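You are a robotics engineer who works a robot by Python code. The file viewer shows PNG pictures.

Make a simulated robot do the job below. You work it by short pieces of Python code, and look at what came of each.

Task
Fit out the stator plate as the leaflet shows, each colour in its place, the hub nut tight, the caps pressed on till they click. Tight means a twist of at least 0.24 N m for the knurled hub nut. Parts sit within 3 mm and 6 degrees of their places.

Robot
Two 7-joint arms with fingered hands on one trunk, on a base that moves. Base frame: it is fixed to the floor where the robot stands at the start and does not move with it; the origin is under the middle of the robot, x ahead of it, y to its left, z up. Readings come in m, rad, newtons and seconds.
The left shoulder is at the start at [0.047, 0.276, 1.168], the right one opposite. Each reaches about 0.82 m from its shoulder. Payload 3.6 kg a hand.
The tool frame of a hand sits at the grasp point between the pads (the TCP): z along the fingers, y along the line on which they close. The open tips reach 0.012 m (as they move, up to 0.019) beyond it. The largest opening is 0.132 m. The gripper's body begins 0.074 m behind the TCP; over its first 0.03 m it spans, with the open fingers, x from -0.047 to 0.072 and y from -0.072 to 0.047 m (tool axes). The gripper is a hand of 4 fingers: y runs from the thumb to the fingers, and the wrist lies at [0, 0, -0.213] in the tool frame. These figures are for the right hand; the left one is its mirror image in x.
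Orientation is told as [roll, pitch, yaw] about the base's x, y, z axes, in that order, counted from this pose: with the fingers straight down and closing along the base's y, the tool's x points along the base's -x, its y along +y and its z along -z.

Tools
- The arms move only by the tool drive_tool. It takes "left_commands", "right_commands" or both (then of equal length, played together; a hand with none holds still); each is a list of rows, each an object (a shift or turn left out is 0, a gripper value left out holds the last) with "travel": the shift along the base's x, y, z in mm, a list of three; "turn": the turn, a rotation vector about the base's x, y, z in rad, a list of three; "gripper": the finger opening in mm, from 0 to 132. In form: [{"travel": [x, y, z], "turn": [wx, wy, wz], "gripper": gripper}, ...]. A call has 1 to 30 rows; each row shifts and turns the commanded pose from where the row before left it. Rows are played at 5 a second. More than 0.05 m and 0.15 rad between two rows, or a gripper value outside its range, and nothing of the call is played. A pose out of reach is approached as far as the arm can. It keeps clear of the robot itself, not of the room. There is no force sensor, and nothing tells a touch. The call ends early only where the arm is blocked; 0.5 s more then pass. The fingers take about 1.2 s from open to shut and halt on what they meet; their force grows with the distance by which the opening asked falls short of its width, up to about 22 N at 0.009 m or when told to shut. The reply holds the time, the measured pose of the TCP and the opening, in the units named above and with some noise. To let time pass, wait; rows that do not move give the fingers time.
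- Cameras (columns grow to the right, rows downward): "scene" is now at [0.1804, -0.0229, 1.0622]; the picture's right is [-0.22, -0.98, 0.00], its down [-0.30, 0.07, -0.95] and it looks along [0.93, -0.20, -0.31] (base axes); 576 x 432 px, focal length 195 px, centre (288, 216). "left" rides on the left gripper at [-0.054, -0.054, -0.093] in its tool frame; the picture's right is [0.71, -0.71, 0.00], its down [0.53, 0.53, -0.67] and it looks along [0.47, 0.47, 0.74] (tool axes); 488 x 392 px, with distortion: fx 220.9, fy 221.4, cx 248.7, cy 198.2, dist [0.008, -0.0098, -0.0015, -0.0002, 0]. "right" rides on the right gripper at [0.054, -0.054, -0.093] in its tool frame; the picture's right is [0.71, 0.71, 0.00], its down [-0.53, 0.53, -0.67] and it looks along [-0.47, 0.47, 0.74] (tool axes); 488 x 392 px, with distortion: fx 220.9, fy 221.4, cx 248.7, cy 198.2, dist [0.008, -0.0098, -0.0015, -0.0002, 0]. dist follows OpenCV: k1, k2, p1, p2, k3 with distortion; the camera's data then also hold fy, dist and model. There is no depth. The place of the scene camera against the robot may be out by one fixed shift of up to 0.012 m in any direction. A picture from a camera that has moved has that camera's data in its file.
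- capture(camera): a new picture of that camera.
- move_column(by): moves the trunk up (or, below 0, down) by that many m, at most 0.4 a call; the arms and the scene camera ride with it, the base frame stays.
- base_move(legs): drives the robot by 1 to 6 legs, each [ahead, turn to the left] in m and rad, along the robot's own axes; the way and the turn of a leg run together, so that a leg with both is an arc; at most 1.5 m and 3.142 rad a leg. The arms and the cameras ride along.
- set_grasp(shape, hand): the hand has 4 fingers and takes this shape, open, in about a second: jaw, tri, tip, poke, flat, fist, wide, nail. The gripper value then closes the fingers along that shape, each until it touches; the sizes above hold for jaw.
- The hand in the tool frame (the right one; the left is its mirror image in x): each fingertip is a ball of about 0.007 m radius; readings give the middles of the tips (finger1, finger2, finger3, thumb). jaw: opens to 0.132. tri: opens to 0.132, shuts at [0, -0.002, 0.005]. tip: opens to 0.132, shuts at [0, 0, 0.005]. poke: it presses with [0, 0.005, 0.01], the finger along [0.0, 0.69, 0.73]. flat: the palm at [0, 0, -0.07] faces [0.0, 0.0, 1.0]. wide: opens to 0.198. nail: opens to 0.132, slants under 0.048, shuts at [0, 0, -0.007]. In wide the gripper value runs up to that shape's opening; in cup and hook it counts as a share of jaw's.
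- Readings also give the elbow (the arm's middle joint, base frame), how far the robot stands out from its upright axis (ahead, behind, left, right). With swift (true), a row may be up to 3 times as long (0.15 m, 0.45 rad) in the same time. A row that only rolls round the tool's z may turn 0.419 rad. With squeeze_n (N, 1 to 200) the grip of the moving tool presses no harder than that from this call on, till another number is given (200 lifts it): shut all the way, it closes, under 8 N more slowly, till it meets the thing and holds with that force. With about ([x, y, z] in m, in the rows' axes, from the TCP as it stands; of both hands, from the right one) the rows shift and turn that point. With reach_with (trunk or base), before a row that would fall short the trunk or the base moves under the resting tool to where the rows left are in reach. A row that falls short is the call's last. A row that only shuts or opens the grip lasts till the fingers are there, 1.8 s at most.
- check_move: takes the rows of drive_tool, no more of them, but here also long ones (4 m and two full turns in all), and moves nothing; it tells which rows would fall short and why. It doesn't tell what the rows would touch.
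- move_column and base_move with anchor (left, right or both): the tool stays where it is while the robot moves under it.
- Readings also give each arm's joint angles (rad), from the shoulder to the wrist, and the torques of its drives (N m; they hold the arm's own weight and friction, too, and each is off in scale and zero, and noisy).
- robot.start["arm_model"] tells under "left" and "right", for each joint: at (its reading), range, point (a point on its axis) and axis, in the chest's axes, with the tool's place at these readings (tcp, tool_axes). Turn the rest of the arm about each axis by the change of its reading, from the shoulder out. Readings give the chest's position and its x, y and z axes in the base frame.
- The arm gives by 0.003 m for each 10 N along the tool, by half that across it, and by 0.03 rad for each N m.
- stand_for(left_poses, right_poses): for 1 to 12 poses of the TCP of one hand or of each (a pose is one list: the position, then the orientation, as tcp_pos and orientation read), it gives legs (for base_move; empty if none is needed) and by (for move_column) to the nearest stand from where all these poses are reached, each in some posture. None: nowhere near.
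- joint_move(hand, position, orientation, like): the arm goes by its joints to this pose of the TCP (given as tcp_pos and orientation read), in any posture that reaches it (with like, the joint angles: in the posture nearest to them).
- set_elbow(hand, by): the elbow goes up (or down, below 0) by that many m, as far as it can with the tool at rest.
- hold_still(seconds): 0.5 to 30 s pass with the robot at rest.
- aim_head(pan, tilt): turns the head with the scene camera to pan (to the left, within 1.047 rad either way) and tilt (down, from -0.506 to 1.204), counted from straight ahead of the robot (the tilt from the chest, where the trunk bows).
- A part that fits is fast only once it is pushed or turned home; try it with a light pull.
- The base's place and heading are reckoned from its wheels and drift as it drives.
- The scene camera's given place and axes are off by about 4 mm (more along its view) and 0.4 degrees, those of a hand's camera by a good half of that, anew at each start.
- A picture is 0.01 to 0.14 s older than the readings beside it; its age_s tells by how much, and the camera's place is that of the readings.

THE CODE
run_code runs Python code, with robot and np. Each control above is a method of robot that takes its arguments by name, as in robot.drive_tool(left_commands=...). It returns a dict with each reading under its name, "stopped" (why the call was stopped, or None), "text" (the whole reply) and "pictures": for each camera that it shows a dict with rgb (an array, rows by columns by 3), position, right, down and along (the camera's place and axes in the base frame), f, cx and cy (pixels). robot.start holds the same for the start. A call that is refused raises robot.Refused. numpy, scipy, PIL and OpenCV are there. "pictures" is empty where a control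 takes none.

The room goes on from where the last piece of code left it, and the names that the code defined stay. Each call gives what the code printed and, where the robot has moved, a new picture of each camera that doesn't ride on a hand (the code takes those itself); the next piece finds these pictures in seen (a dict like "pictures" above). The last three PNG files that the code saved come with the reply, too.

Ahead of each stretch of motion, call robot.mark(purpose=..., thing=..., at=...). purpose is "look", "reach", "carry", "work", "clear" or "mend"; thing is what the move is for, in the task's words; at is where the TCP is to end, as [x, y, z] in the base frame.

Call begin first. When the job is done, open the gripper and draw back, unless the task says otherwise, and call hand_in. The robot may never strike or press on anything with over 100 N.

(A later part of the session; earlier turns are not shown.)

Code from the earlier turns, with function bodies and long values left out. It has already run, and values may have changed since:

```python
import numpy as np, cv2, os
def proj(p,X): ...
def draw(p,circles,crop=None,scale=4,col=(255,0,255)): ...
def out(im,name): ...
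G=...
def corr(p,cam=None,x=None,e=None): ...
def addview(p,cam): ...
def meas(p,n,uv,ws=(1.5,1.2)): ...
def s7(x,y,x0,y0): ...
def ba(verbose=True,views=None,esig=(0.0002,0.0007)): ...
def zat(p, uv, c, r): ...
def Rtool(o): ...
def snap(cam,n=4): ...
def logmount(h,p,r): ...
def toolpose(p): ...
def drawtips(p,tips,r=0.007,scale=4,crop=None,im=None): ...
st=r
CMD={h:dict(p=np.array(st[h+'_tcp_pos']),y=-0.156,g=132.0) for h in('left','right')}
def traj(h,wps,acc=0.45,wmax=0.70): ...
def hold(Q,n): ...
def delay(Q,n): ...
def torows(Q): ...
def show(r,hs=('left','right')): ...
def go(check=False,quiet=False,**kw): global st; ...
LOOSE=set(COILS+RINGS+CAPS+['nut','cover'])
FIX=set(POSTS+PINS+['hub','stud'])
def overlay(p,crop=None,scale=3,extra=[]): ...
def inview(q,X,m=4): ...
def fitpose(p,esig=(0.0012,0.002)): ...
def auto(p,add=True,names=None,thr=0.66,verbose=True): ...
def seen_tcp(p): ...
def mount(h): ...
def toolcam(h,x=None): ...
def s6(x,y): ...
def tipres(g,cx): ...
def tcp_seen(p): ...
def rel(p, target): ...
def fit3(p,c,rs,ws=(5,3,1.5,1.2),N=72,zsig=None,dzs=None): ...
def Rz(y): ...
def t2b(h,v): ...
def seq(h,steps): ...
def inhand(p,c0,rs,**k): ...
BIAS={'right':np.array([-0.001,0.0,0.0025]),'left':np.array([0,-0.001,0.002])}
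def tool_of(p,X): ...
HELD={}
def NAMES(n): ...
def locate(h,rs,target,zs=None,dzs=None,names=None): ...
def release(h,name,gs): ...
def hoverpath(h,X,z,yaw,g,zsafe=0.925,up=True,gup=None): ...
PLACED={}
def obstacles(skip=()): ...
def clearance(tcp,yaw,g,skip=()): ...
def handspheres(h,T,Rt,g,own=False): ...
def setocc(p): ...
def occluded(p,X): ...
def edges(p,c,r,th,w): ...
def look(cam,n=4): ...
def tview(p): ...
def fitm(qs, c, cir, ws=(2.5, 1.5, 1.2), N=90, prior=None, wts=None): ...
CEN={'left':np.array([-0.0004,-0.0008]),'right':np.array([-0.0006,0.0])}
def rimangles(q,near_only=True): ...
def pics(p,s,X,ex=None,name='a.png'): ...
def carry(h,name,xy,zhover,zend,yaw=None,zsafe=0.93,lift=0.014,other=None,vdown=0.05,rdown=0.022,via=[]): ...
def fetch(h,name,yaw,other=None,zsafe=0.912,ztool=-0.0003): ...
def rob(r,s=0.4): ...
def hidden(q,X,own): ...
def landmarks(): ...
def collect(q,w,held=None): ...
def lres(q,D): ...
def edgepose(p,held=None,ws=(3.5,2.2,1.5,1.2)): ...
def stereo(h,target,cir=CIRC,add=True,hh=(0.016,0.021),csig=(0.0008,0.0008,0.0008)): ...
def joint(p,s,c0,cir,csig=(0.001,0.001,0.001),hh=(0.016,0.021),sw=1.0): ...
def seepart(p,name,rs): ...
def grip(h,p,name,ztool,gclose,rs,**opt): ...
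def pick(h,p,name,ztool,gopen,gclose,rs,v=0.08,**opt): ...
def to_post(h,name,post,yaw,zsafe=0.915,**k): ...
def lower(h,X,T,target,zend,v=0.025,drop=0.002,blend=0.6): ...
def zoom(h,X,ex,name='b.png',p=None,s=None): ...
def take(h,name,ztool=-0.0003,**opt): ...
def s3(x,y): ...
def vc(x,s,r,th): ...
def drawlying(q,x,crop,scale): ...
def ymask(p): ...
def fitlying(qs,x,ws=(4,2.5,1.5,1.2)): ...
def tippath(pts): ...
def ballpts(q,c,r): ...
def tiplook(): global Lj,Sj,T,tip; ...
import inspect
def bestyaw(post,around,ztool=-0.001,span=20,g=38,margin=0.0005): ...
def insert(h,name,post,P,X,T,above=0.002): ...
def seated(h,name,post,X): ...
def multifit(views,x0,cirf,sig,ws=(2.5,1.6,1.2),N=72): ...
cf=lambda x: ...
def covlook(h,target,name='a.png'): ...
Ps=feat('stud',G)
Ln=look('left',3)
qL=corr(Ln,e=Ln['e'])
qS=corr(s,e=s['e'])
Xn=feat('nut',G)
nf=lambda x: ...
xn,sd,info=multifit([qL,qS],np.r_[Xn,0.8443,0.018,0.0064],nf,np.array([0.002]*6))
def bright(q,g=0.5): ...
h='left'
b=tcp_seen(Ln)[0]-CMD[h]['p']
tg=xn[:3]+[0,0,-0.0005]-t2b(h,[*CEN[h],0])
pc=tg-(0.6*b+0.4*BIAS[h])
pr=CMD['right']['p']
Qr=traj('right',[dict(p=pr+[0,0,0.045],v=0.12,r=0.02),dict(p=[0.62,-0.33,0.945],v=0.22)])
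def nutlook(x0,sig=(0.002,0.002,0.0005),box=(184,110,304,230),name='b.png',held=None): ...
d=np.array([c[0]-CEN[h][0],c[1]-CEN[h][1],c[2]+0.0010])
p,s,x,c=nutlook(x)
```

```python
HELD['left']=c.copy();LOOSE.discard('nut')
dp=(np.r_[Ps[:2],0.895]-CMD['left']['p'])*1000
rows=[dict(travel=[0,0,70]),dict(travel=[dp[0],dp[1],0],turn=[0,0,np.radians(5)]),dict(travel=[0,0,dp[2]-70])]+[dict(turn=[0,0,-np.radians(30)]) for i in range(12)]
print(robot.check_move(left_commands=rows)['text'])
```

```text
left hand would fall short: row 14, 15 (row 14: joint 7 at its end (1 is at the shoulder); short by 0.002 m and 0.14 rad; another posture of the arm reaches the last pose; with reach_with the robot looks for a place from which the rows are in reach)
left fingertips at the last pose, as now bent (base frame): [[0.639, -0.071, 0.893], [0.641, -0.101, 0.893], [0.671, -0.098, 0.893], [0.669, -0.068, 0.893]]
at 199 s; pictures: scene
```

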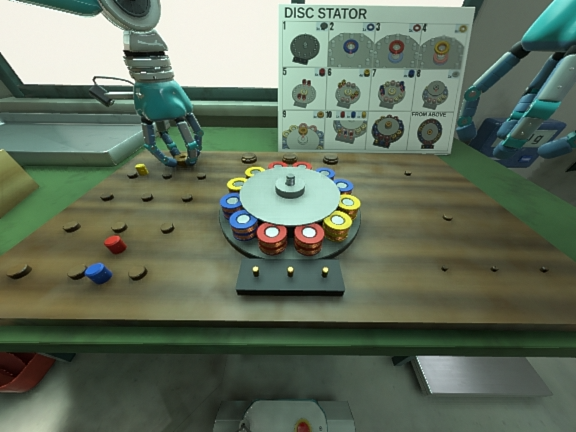

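```python
NUT=[(0.0178,0,'all',1.0),(0.0064,0,'all',1.0),(0.0178,-0.0096,'near',0.6)]
ZBOSS=0.8854
def nutst(target,name='a.png',csig=0.0008,verbose=True):
    h='left';p=look(h);s=look('scene',6);Xg=CMD[h]['p']+BIAS[h]+t2b(h,HELD[h])
    edgepose(s,(Xg,0.018,0.01),ws=(2.2,1.5,1.2))
    c,X,T,sd,info,lm=joint(p,s,HELD[h],NUT,hh=(0.0185,0.01),csig=(csig,)*3)
    print('err',np.round((X-target)*1000,2),'z %.4f'%X[2],'| in hand',np.round(c*1000,2),'was',np.round(HELD[h]*1000,2),'bias',np.round((T-CMD[h]['p'])*1000,1),'e',np.round(p['e']*1000,1),'se',np.round(s['e']*1000,1),lm,info if verbose else '')
    ex=[(X,0.0064,(255,255,0)),(X,0.0178,(255,255,0)),(X-[0,0,0.0096],0.0178,(0,255,255))]
    out(np.hstack([overlay(p,(64,0,434,300),3,extra=ex),overlay(s,(255,135,330,210),12,extra=ex)]),name)
    return p,s,c,X,T
carry('left','nut',Ps,Ps[2]+0.0096+0.0045+HELD['left'][2],0.895,yaw=np.radians(146),zsafe=0.926,lift=0.014,rdown=0.012)
p,s,c,X,T=nutst(Ps);print(st['left_joint torques'])
```

```text
left t 201.9 tcp [0.655, -0.0863, 0.9107] d [-0.9 -2.1  2.5] ori [0.0, -0.004, 2.545] cmdyaw 2.548 open 0.0353 q [1.491, 0.377, -1.311, 1.653, -1.655, 1.532, 2.69]
err [ 0.77 -3.35 13.03] z 0.9113 | in hand [-0.45 -1.39 -1.25] was [-0.54 -1.47 -1.64] bias [-0.2 -3.5  1.8] e [ 0.2 -0.2 -0.   0.2 -0.2  1. ] se [-0.2 -0.  -0.2  0.1 -0.6 -0.2] (10, 286, 0.2) [('h', 17.73, 47, 0.12), ('h', 6.46, 60, 0.11), ('h', 17.8, 10, 0.15), ('s', 17.8, 38, 0.21), ('s', 6.33, 60, 0.19), ('s', 17.8, 9, 0.21)]
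[12.16, 3.13, 5.17, -0.04, -0.04, 0.0, 0.17]
at 202 s; pictures: scene
```

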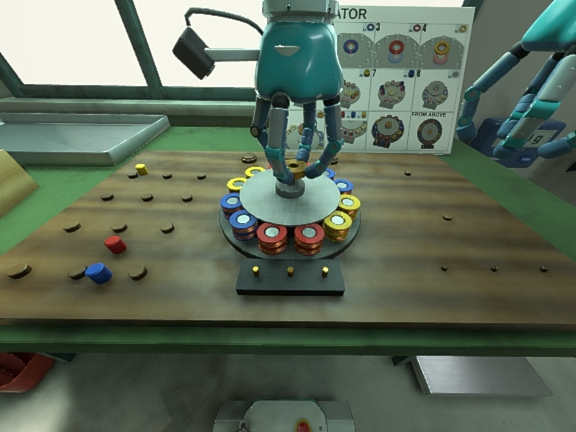

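```python
import os;print(os.getcwd(),[(f,os.path.getsize(f)) for f in os.listdir('.') if f.endswith('.png')][:20])
p,s,c,X,T=nutst(Ps,'b.png')
```

```text
/workdir/runs/start0 [('r.png', 758045), ('leaf.png', 530150), ('a.png', 1196700), ('c.png', 277034), ('scene.png', 703948), ('board.png', 570734), ('l.png', 752179), ('b.png', 857307)]
err [ 0.76 -3.34 13.04] z 0.9113 | in hand [-0.46 -1.39 -1.26] was [-0.54 -1.47 -1.64] bias [-0.2 -3.5  1.8] e [ 0.3 -0.2 -0.   0.3 -0.2  0.9] se [-0.2 -0.  -0.2  0.2 -0.6 -0.2] (10, 284, 0.2) [('h', 17.74, 48, 0.18), ('h', 6.45, 60, 0.12), ('h', 17.8, 10, 0.11), ('s', 17.8, 38, 0.2), ('s', 6.33, 60, 0.2), ('s', 17.8, 9, 0.2)]
at 202 s; pictures: none, as the robot has not moved
```

View /workdir/runs/start0/b.png

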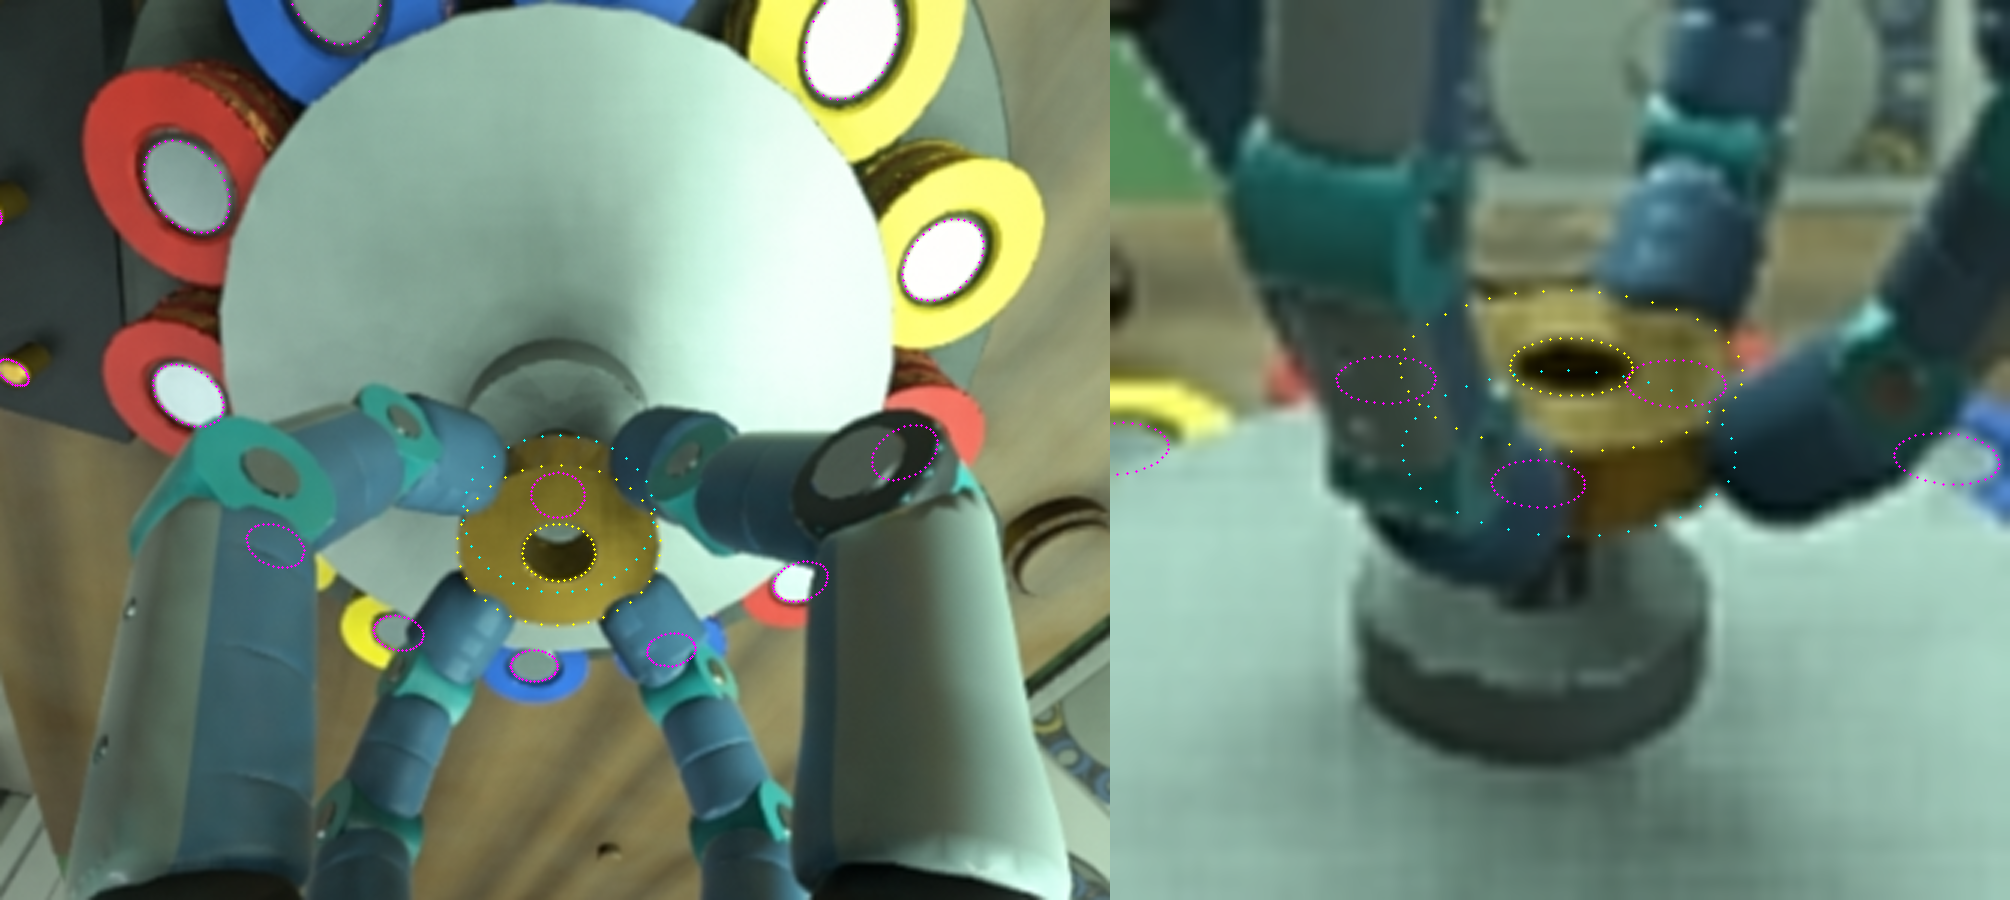

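```python
src=inspect.getsource(nutst).replace("(255,135,330,210),12","(258,135,328,210),12");exec(src)
HELD[h]=c;c0=c.copy()
d=Ps-X
go(left=[dict(p=CMD[h]['p']+[0.85*d[0],0.85*d[1],-0.002],v=0.02)])
p,s,c,X,T=nutst(Ps)
```

```text
left t 202.6 tcp [0.6549, -0.0836, 0.9072] d [-0.4 -2.3  1. ] ori [0.0, -0.004, 2.545] cmdyaw 2.548 open 0.0353 q [1.484, 0.384, -1.314, 1.665, -1.66, 1.529, 2.693]
err [ 0.3  -0.26 10.4 ] z 0.9087 | in hand [-0.48 -1.44 -1.31] was [-0.46 -1.39 -1.26] bias [ 0.  -3.3  1.1] e [ 0.8 -1.4 -0.1 -0.3 -0.1  0.3] se [-0.2 -0.  -0.2 -0.  -0.6  0.2] (11, 315, 0.2) [('h', 17.73, 47, 0.29), ('h', 6.43, 60, 0.18), ('h', 17.8, 10, 0.18), ('s', 17.81, 37, 0.3), ('s', 6.31, 60, 0.2), ('s', 17.8, 9, 0.3)]
at 203 s; pictures: scene, a.png
```

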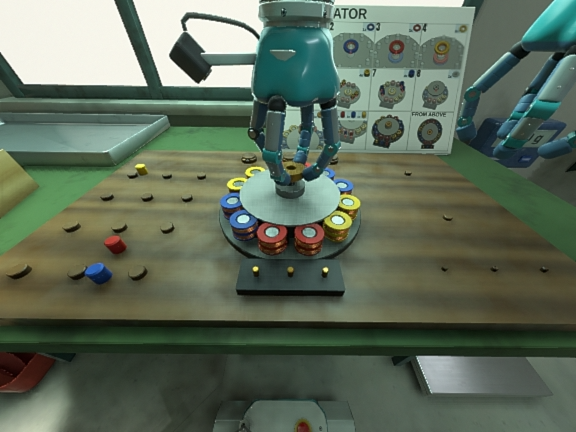

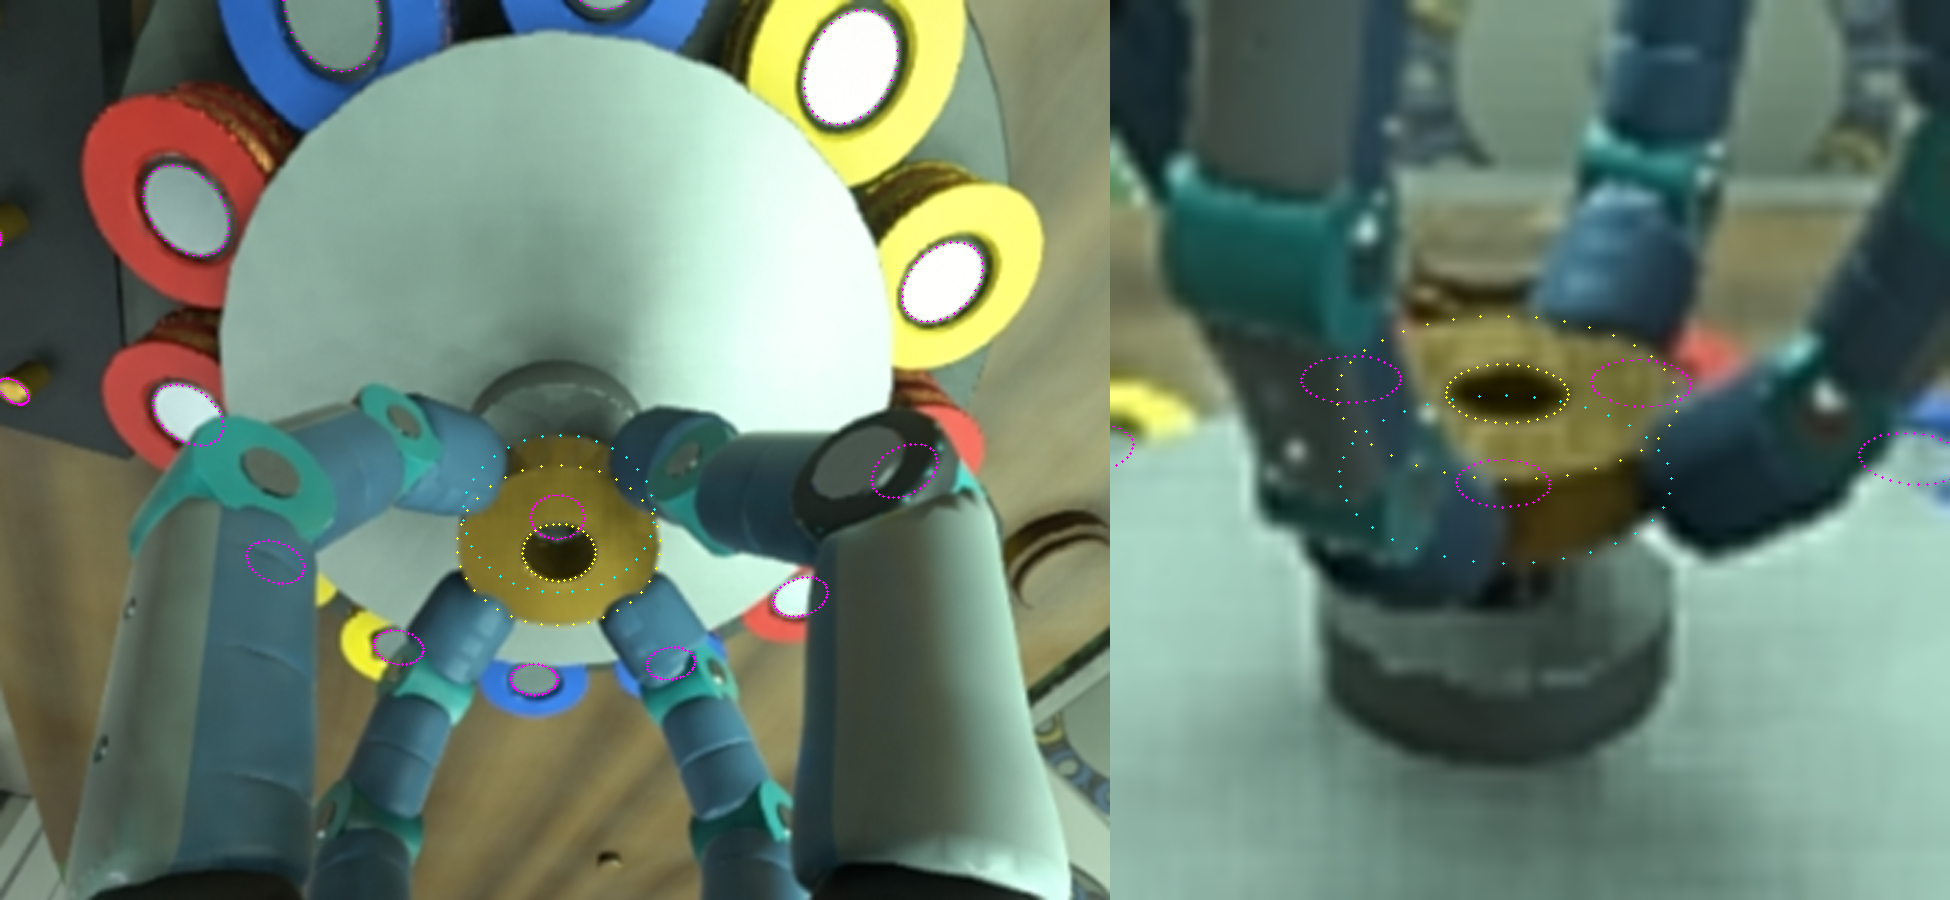

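```python
HELD[h]=c;c0=c.copy();zprev=X[2];tq0=np.array(st['left_joint torques']);print(tq0)
d=Ps-X
for k,dz in enumerate((0.0045,0.003,0.0025,0.002)):
    go(left=[dict(p=CMD[h]['p']+[0.5*d[0]*(k==0),0.5*d[1]*(k==0),-dz],v=0.02)],quiet=True)
    p,s,c,X,T=nutst(Ps,verbose=False);print('  asked',dz*1000,'went %.2f'%((zprev-X[2])*1000),np.round(np.array(st['left_joint torques'])-tq0,2),st['left_fingertips'])
    if zprev-X[2]<dz-0.0011 or np.linalg.norm(c-c0)>0.001: break
    zprev=X[2]
```

```text
[12.59  3.31  5.37 -0.68 -0.05  0.    0.09]
err [-0.08  0.1   7.8 ] z 0.9061 | in hand [-0.42 -1.33 -1.25] was [-0.48 -1.44 -1.31] bias [-0.2 -3.   3.1] e [ 0.5  0.  -0.5  1.  -0.7  0.1] se [-0.2  0.  -0.2  0.1 -0.5 -0.4] (12, 316, 0.2) 
  asked 4.5 went 2.59 [-1.49  0.37 -1.21  0.55  0.02 -0.23  0.09] [[-0.0219, 0.0, 0.0039], [-0.0008, 0.0207, 0.0041], [0.0207, 0.0001, 0.0043], [-0.0008, -0.0221, 0.0039]]
at 203 s; pictures: scene, a.png
```

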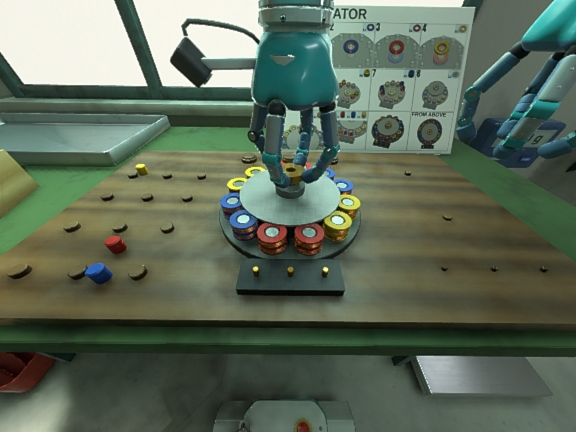

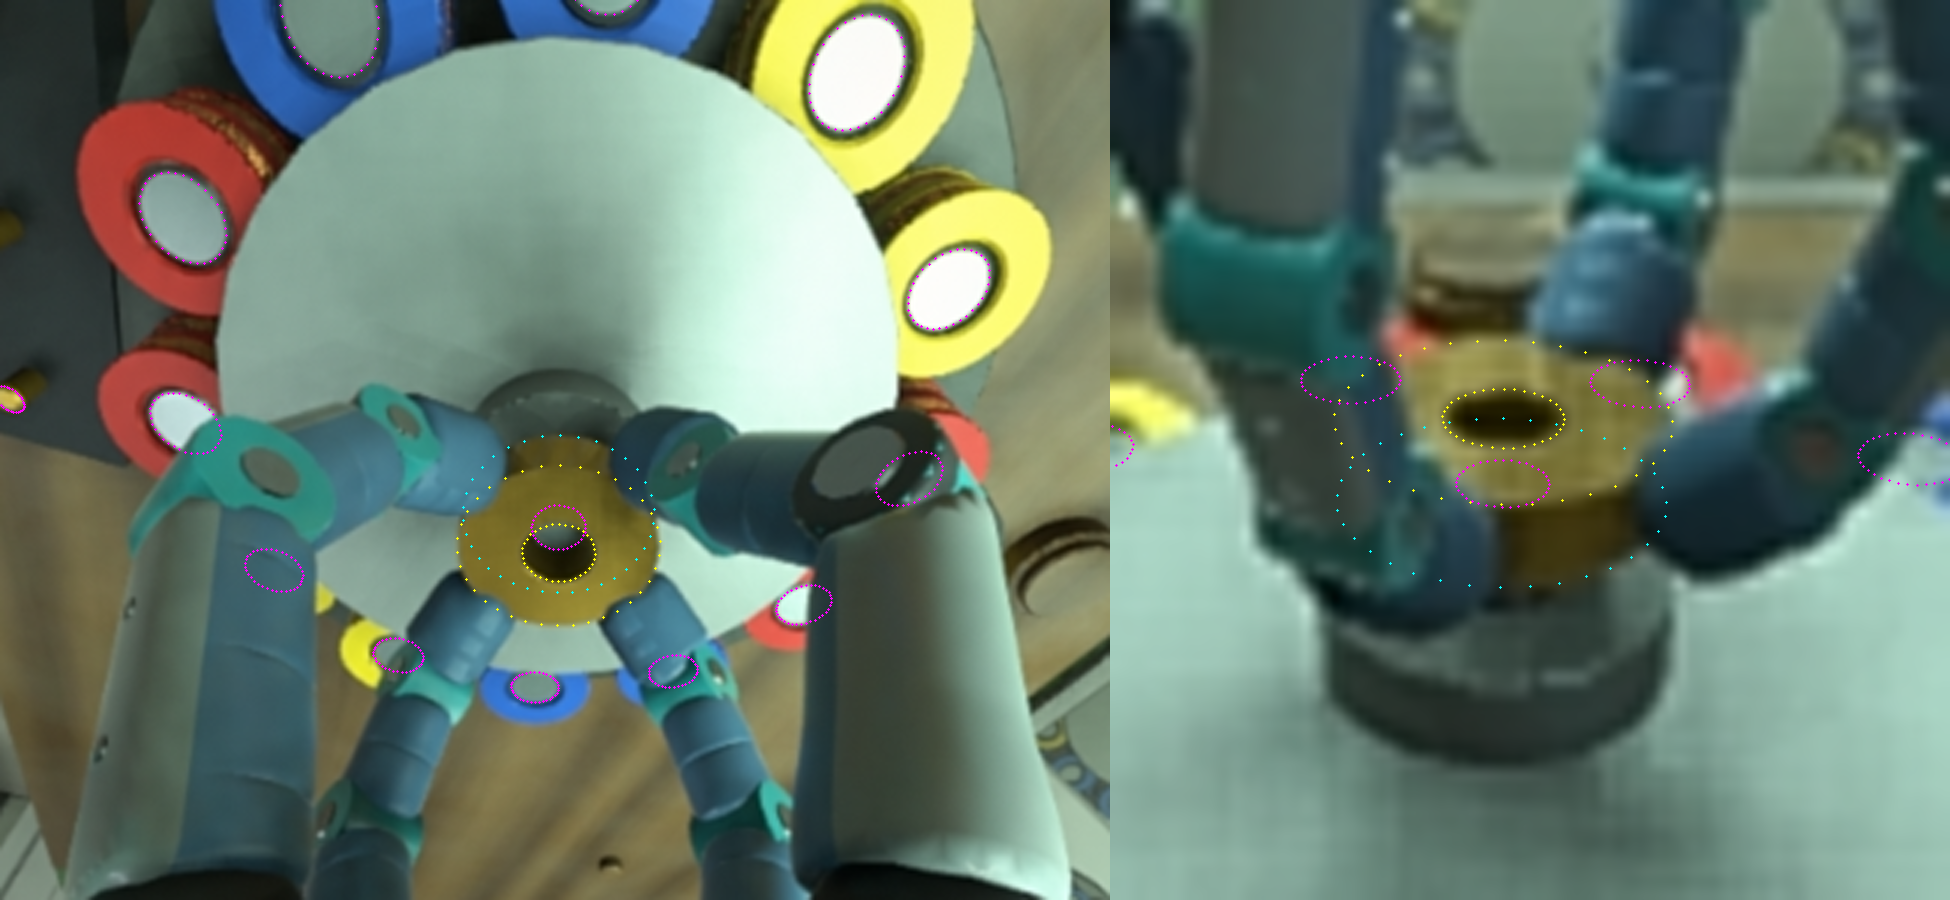

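```python
zprev=X[2]
for k,dz in enumerate((0.0025,0.003,0.002,0.002)):
    go(left=[dict(p=CMD[h]['p']+[0,0,-dz],v=0.02)],quiet=True)
    p,s,c,X,T=nutst(Ps,verbose=False);print('  asked',dz*1000,'went %.2f'%((zprev-X[2])*1000),np.round(np.array(st['left_joint torques'])-tq0,2),st['left_fingertips'])
    if zprev-X[2]<dz-0.0011 or np.linalg.norm(c-c0)>0.001: break
    zprev=X[2]
```

```text
err [0.04 0.02 7.73] z 0.9060 | in hand [-0.32 -1.33 -1.55] was [-0.48 -1.44 -1.31] bias [-0.2 -3.   5.2] e [ 0.5 -0.  -0.5  1.2 -0.2  0.3] se [ 0.  -0.  -0.2  0.2 -0.2 -0.4] (12, 311, 0.21) 
  asked 2.5 went 0.08 [-2.9  -1.01 -2.42 -0.11 -0.02 -0.3   0.01] [[-0.0219, 0.0, 0.0039], [-0.0008, 0.0207, 0.0041], [0.0207, 0.0001, 0.0043], [-0.0008, -0.0221, 0.0039]]
at 204 s; pictures: scene, a.png
```

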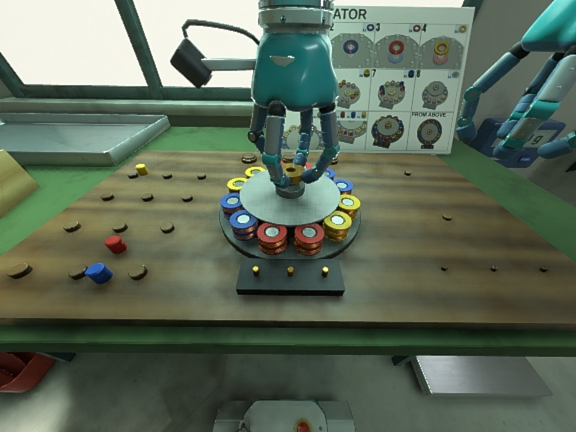

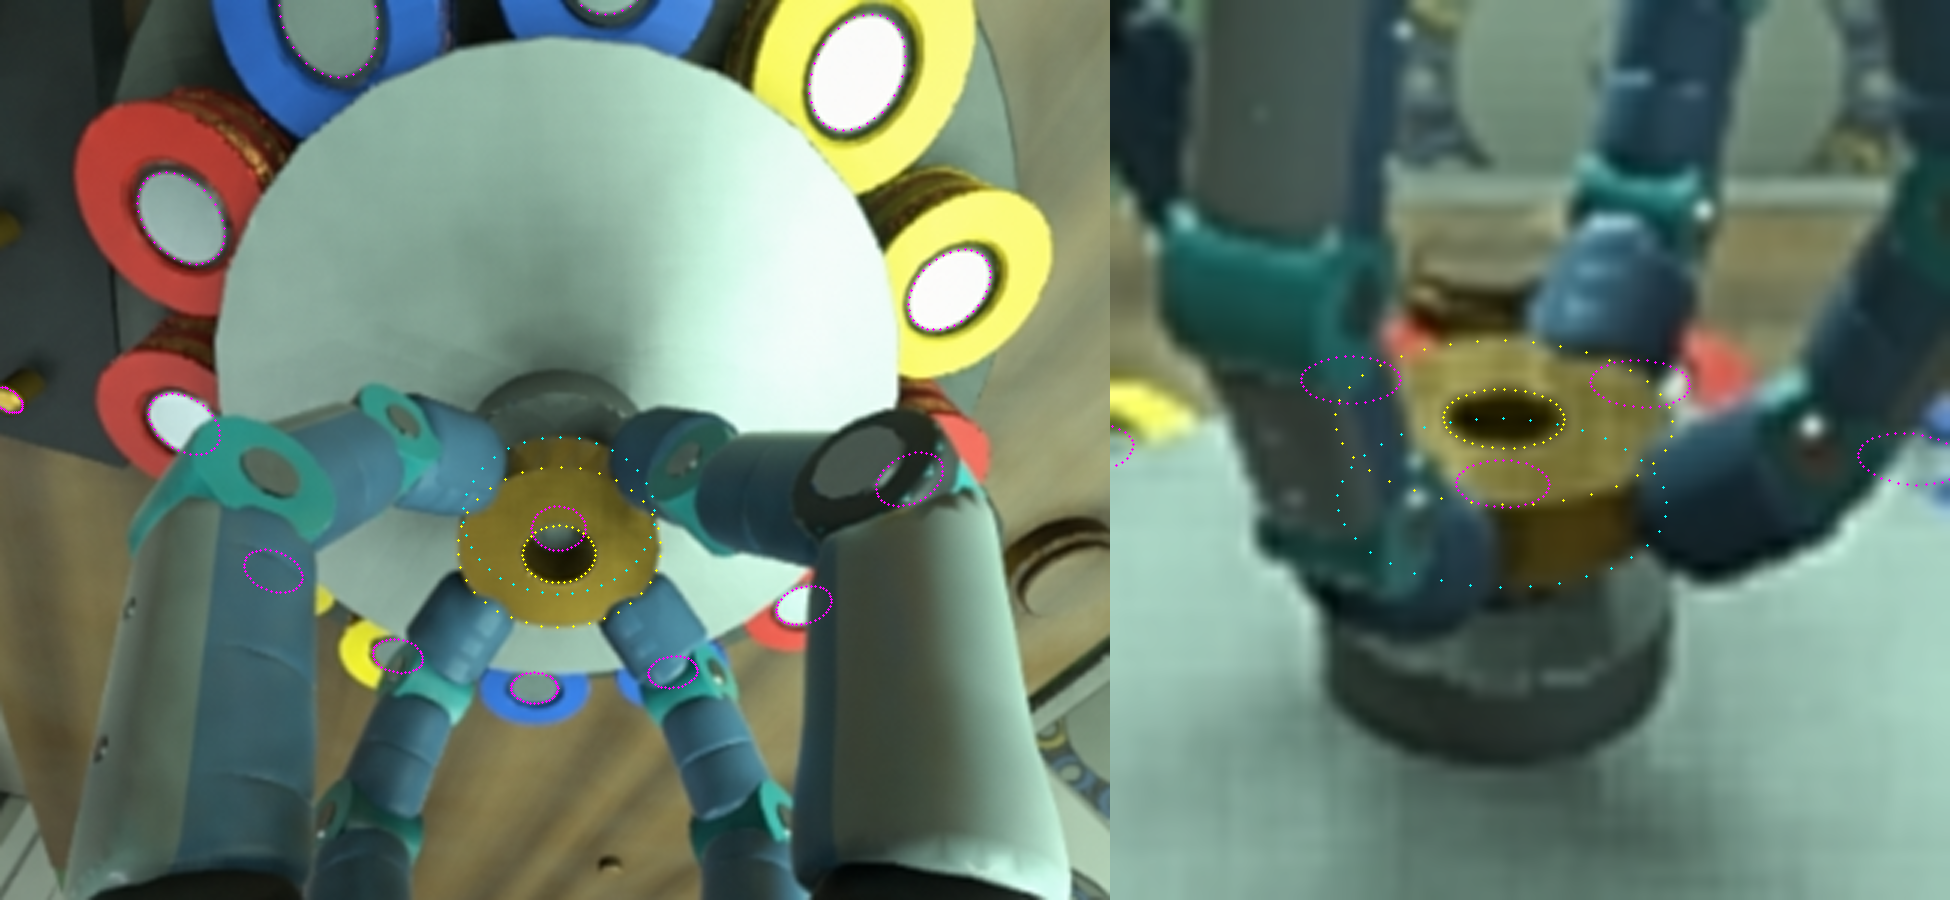

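```python
UN=np.array([-0.0004,-0.0008,0])
def screw(deg,dz,dxy=(0,0),w=0.148,ramp=True,g=None,**k):
    c_=CMD['left'];a=np.radians(deg);n=int(np.ceil(abs(a)/w))
    prof=np.ones(n)
    if ramp and n>3:
        n+=1;prof=np.ones(n);prof[0]=prof[-1]=0.5
    f=np.r_[0,np.cumsum(prof)]/prof.sum();cen=c_['p']+Rz(c_['y'])@UN
    Q=np.array([np.r_[cen+np.array([dxy[0],dxy[1],-dz])*t-Rz(c_['y']-a*t)@UN,c_['y']-a*t,c_['g'] if (g is None or t==0) else g] for t in f])
    robot.mark(purpose='work',thing='hub nut',at=[float(v) for v in Q[-1,:3]+BIAS['left']])
    return go(left=Q,**k)
HELD[h]=c;z0n=X[2];y0n=CMD[h]['y']
screw(101,0.0005)
p,s,c,X,T=nutst(Ps,verbose=False);print('sank %.2f'%((z0n-X[2])*1000),np.round(np.array(st['left_joint torques'])-tq0,2),st['left_joint torques'],st['left_fingertips'])
```

```text
left t 206.7 tcp [0.6536, -0.0823, 0.9051] d [-0.8 -2.3  6.4] ori [-0.006, 0.002, 0.781] cmdyaw 0.785 open 0.0361 q [1.513, 0.401, -1.363, 1.677, -1.637, 1.473, 0.937]
err [0.09 0.   7.27] z 0.9055 | in hand [-0.37 -1.29 -1.62] was [-0.32 -1.33 -1.55] bias [-0.1 -2.3  5.2] e [-0.2 -0.2 -0.2 -0.9 -0.6 -0.7] se [-0.1 -0.  -0.2  0.1 -0.4 -0.2] (13, 316, 0.11) 
sank 0.45 [-2.39  0.51 -1.89  0.36  0.12  0.12 -0.03] [10.2, 3.82, 3.48, -0.32, 0.07, 0.12, 0.06] [[-0.0219, 0.0, 0.0039], [-0.0008, 0.0207, 0.0041], [0.0207, 0.0001, 0.0043], [-0.0008, -0.0221, 0.0039]]
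at 207 s; pictures: scene, a.png
```

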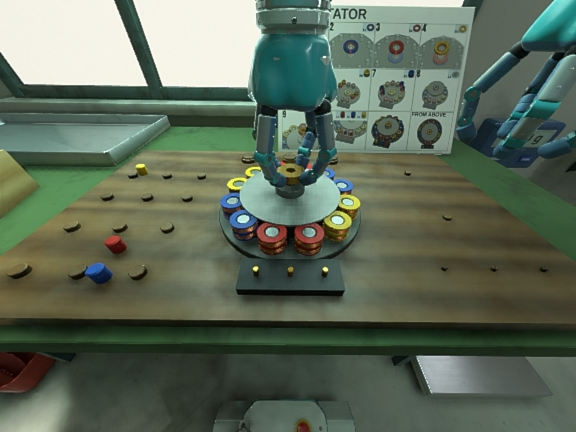

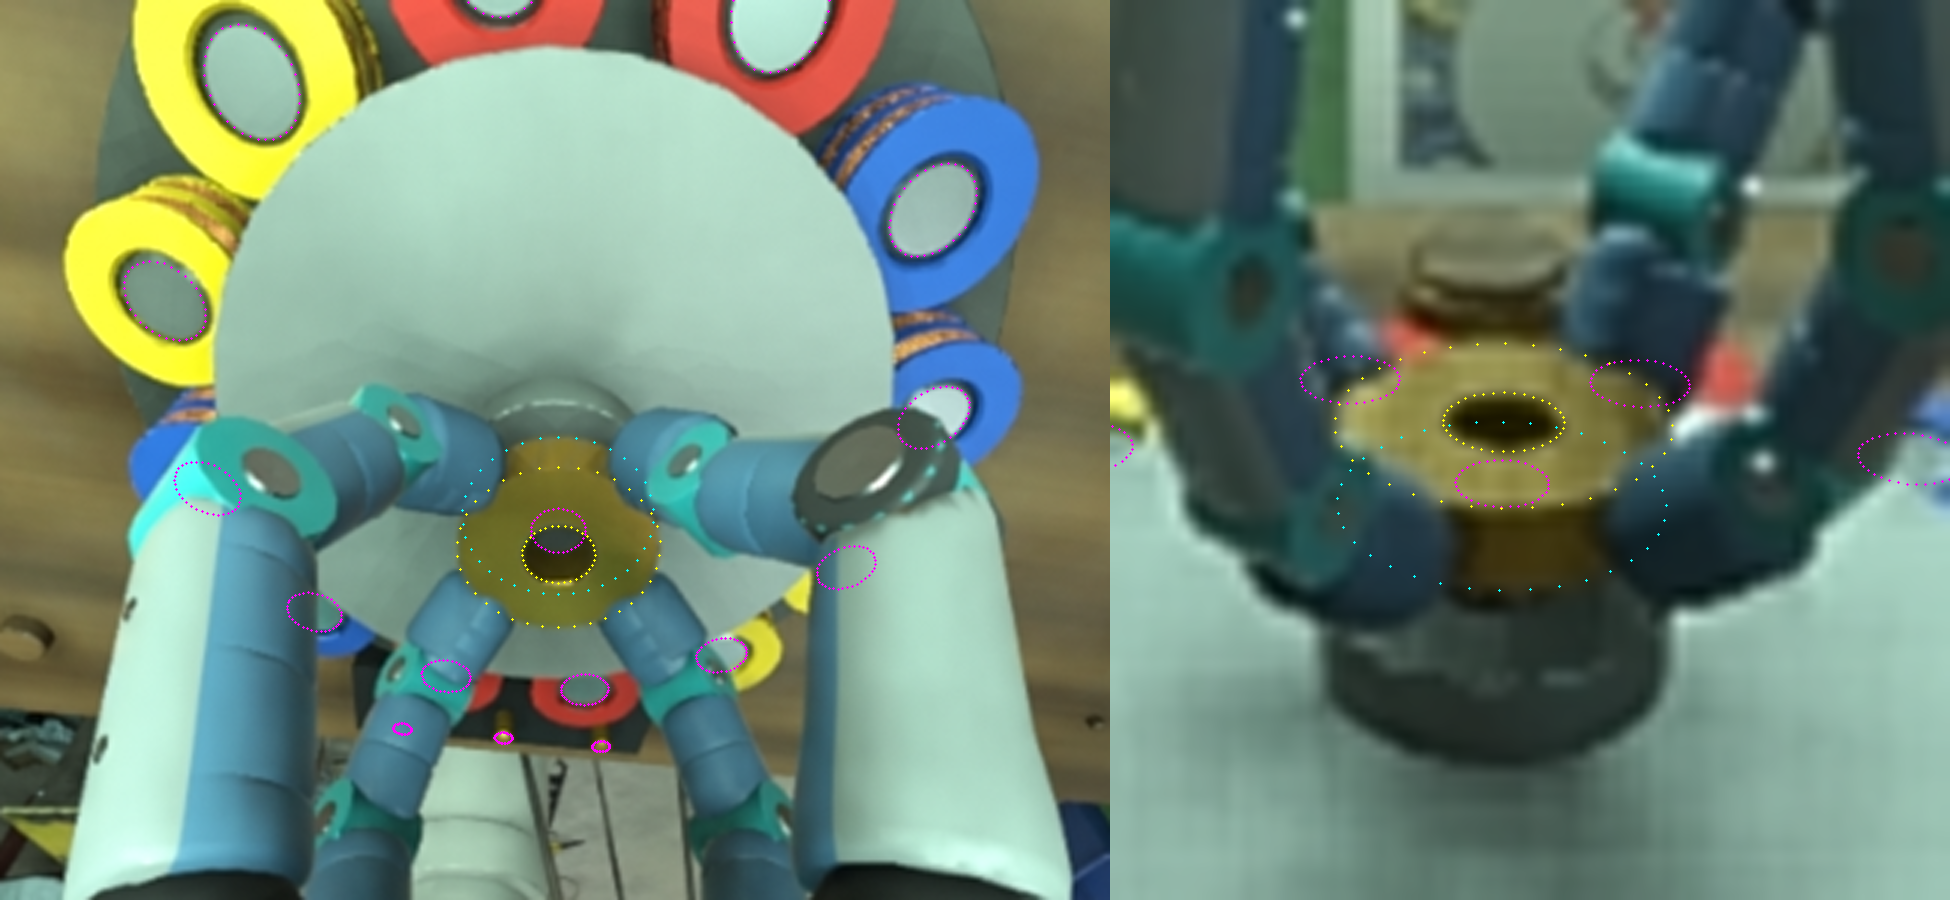

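```python
HELD[h]=c;z1=X[2]
try:
    screw(220,0.0005,w=0.33)
except robot.Refused as e:
    print('refused',e)
p,s,c,X,T=nutst(Ps,verbose=False);print('sank %.2f'%((z1-X[2])*1000),np.round(np.array(st['left_joint torques'])-tq0,2),st['left_joint torques'],st['left_fingertips'])
```

```text
left t 209.8 tcp [0.6548, -0.0837, 0.9027] d [-0.9 -2.6  4.5] ori [0.002, -0.001, -3.055] cmdyaw -3.054 open 0.0357 q [1.559, 0.403, -1.415, 1.669, -1.597, 1.422, -2.899]
err [ 0.07 -0.04  6.12] z 0.9044 | in hand [-0.28 -1.19 -1.58] was [-0.37 -1.29 -1.62] bias [ 0.1 -3.1  4.6] e [ 0.2 -0.8 -0.7  1.1  1.1  0.8] se [-0.1 -0.2 -0.2  0.3 -0.4  0.2] (10, 237, 0.12) 
sank 1.15 [-0.91 -0.29 -1.25 -0.09  0.06 -0.1  -0.02] [11.68, 3.02, 4.12, -0.77, 0.01, -0.1, 0.07] [[-0.0219, 0.0, 0.0039], [-0.0008, 0.0207, 0.0041], [0.0207, 0.0001, 0.0043], [-0.0008, -0.0221, 0.0039]]
at 210 s; pictures: scene, a.png
```

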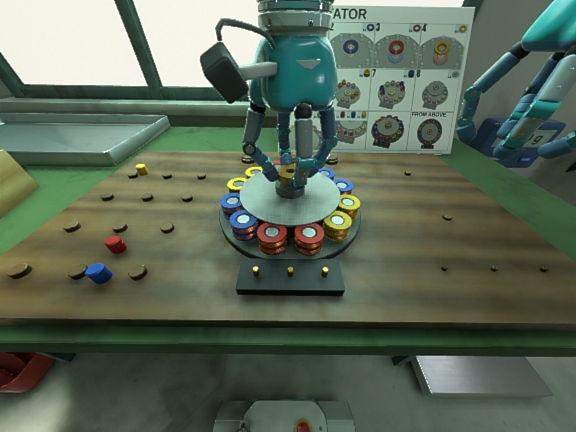

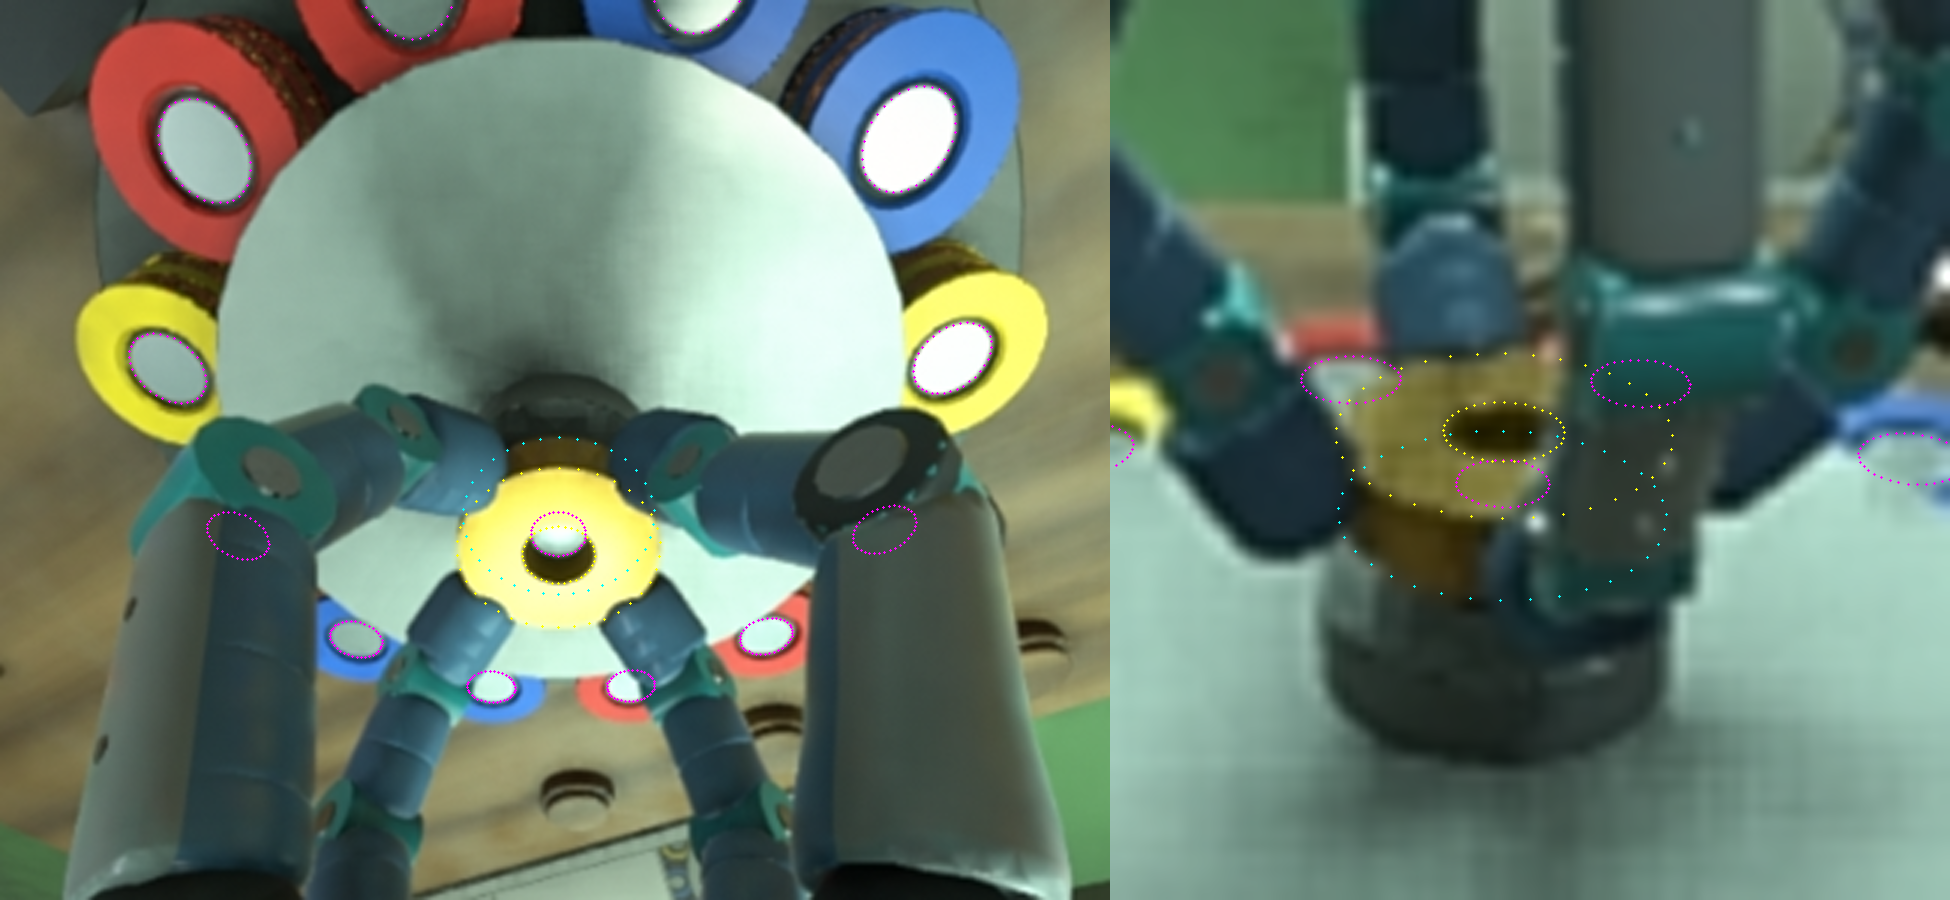

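```python
YHI,YLO=np.radians(153),np.radians(-175)
def rewind(ztop,yto=YHI,cz=-0.0012,bz=0.0023,gopen=48,gclose=30,dxy=(0,0)):
    c_=CMD['left'];a=yto-c_['y'];n=int(np.ceil(a/0.40))+1;prof=np.ones(n);prof[0]=prof[-1]=0.5
    f=np.cumsum(prof)/prof.sum();cen=c_['p']+Rz(c_['y'])@UN;cen2=np.r_[cen[:2]+dxy,ztop+cz-bz]
    Q=[np.r_[c_['p'],c_['y'],c_['g']],np.r_[(cen+cen2)/2-Rz(c_['y'])@UN,c_['y'],40],np.r_[cen2-Rz(c_['y'])@UN,c_['y'],gopen]]
    Q+=[np.r_[cen2-Rz(c_['y']+a*t)@UN,c_['y']+a*t,gopen if t<0.999 else 44] for t in f]
    Q+=[np.r_[Q[-1][:4],38],np.r_[Q[-1][:4],gclose]]
    robot.mark(purpose='work',thing='hub nut',at=[float(v) for v in Q[-1][:3]+BIAS['left']])
    return go(left=np.array(Q))
z2=X[2]
rewind(z2)
HELD[h]=np.array([-0.0004,-0.0013,-0.0012])
p,s,c,X,T=nutst(Ps,verbose=False);print('sank %.2f'%((z2-X[2])*1000),np.round(np.array(st['left_joint torques'])-tq0,2),st['left_joint torques'],st['left_fingertips'])
```

```text
left t 215.1 tcp [0.6544, -0.0832, 0.9031] d [-0.8 -2.   2.2] ori [0.001, -0.001, 2.665] cmdyaw 2.670 open 0.0351 q [1.485, 0.391, -1.332, 1.672, -1.662, 1.508, 2.817]
err [-0.06  0.17  6.34] z 0.9046 | in hand [-0.29 -1.01 -1.36] was [-0.4 -1.3 -1.2] bias [-0.1 -2.6  2.4] e [ 0.8 -1.5  0.4  0.7 -0.9 -0.6] se [-0.1 -0.  -0.2  0.4 -0.4 -0.5] (12, 317, 0.2) 
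sank -0.21 [0.07 0.37 0.1  0.28 0.16 0.15 0.07] [12.66, 3.68, 5.47, -0.4, 0.11, 0.15, 0.16] [[-0.0206, -0.0002, 0.0038], [-0.0008, 0.0207, 0.0041], [0.0221, -0.0002, 0.0043], [-0.0008, -0.0221, 0.0039]]
at 215 s; pictures: scene, a.png
```

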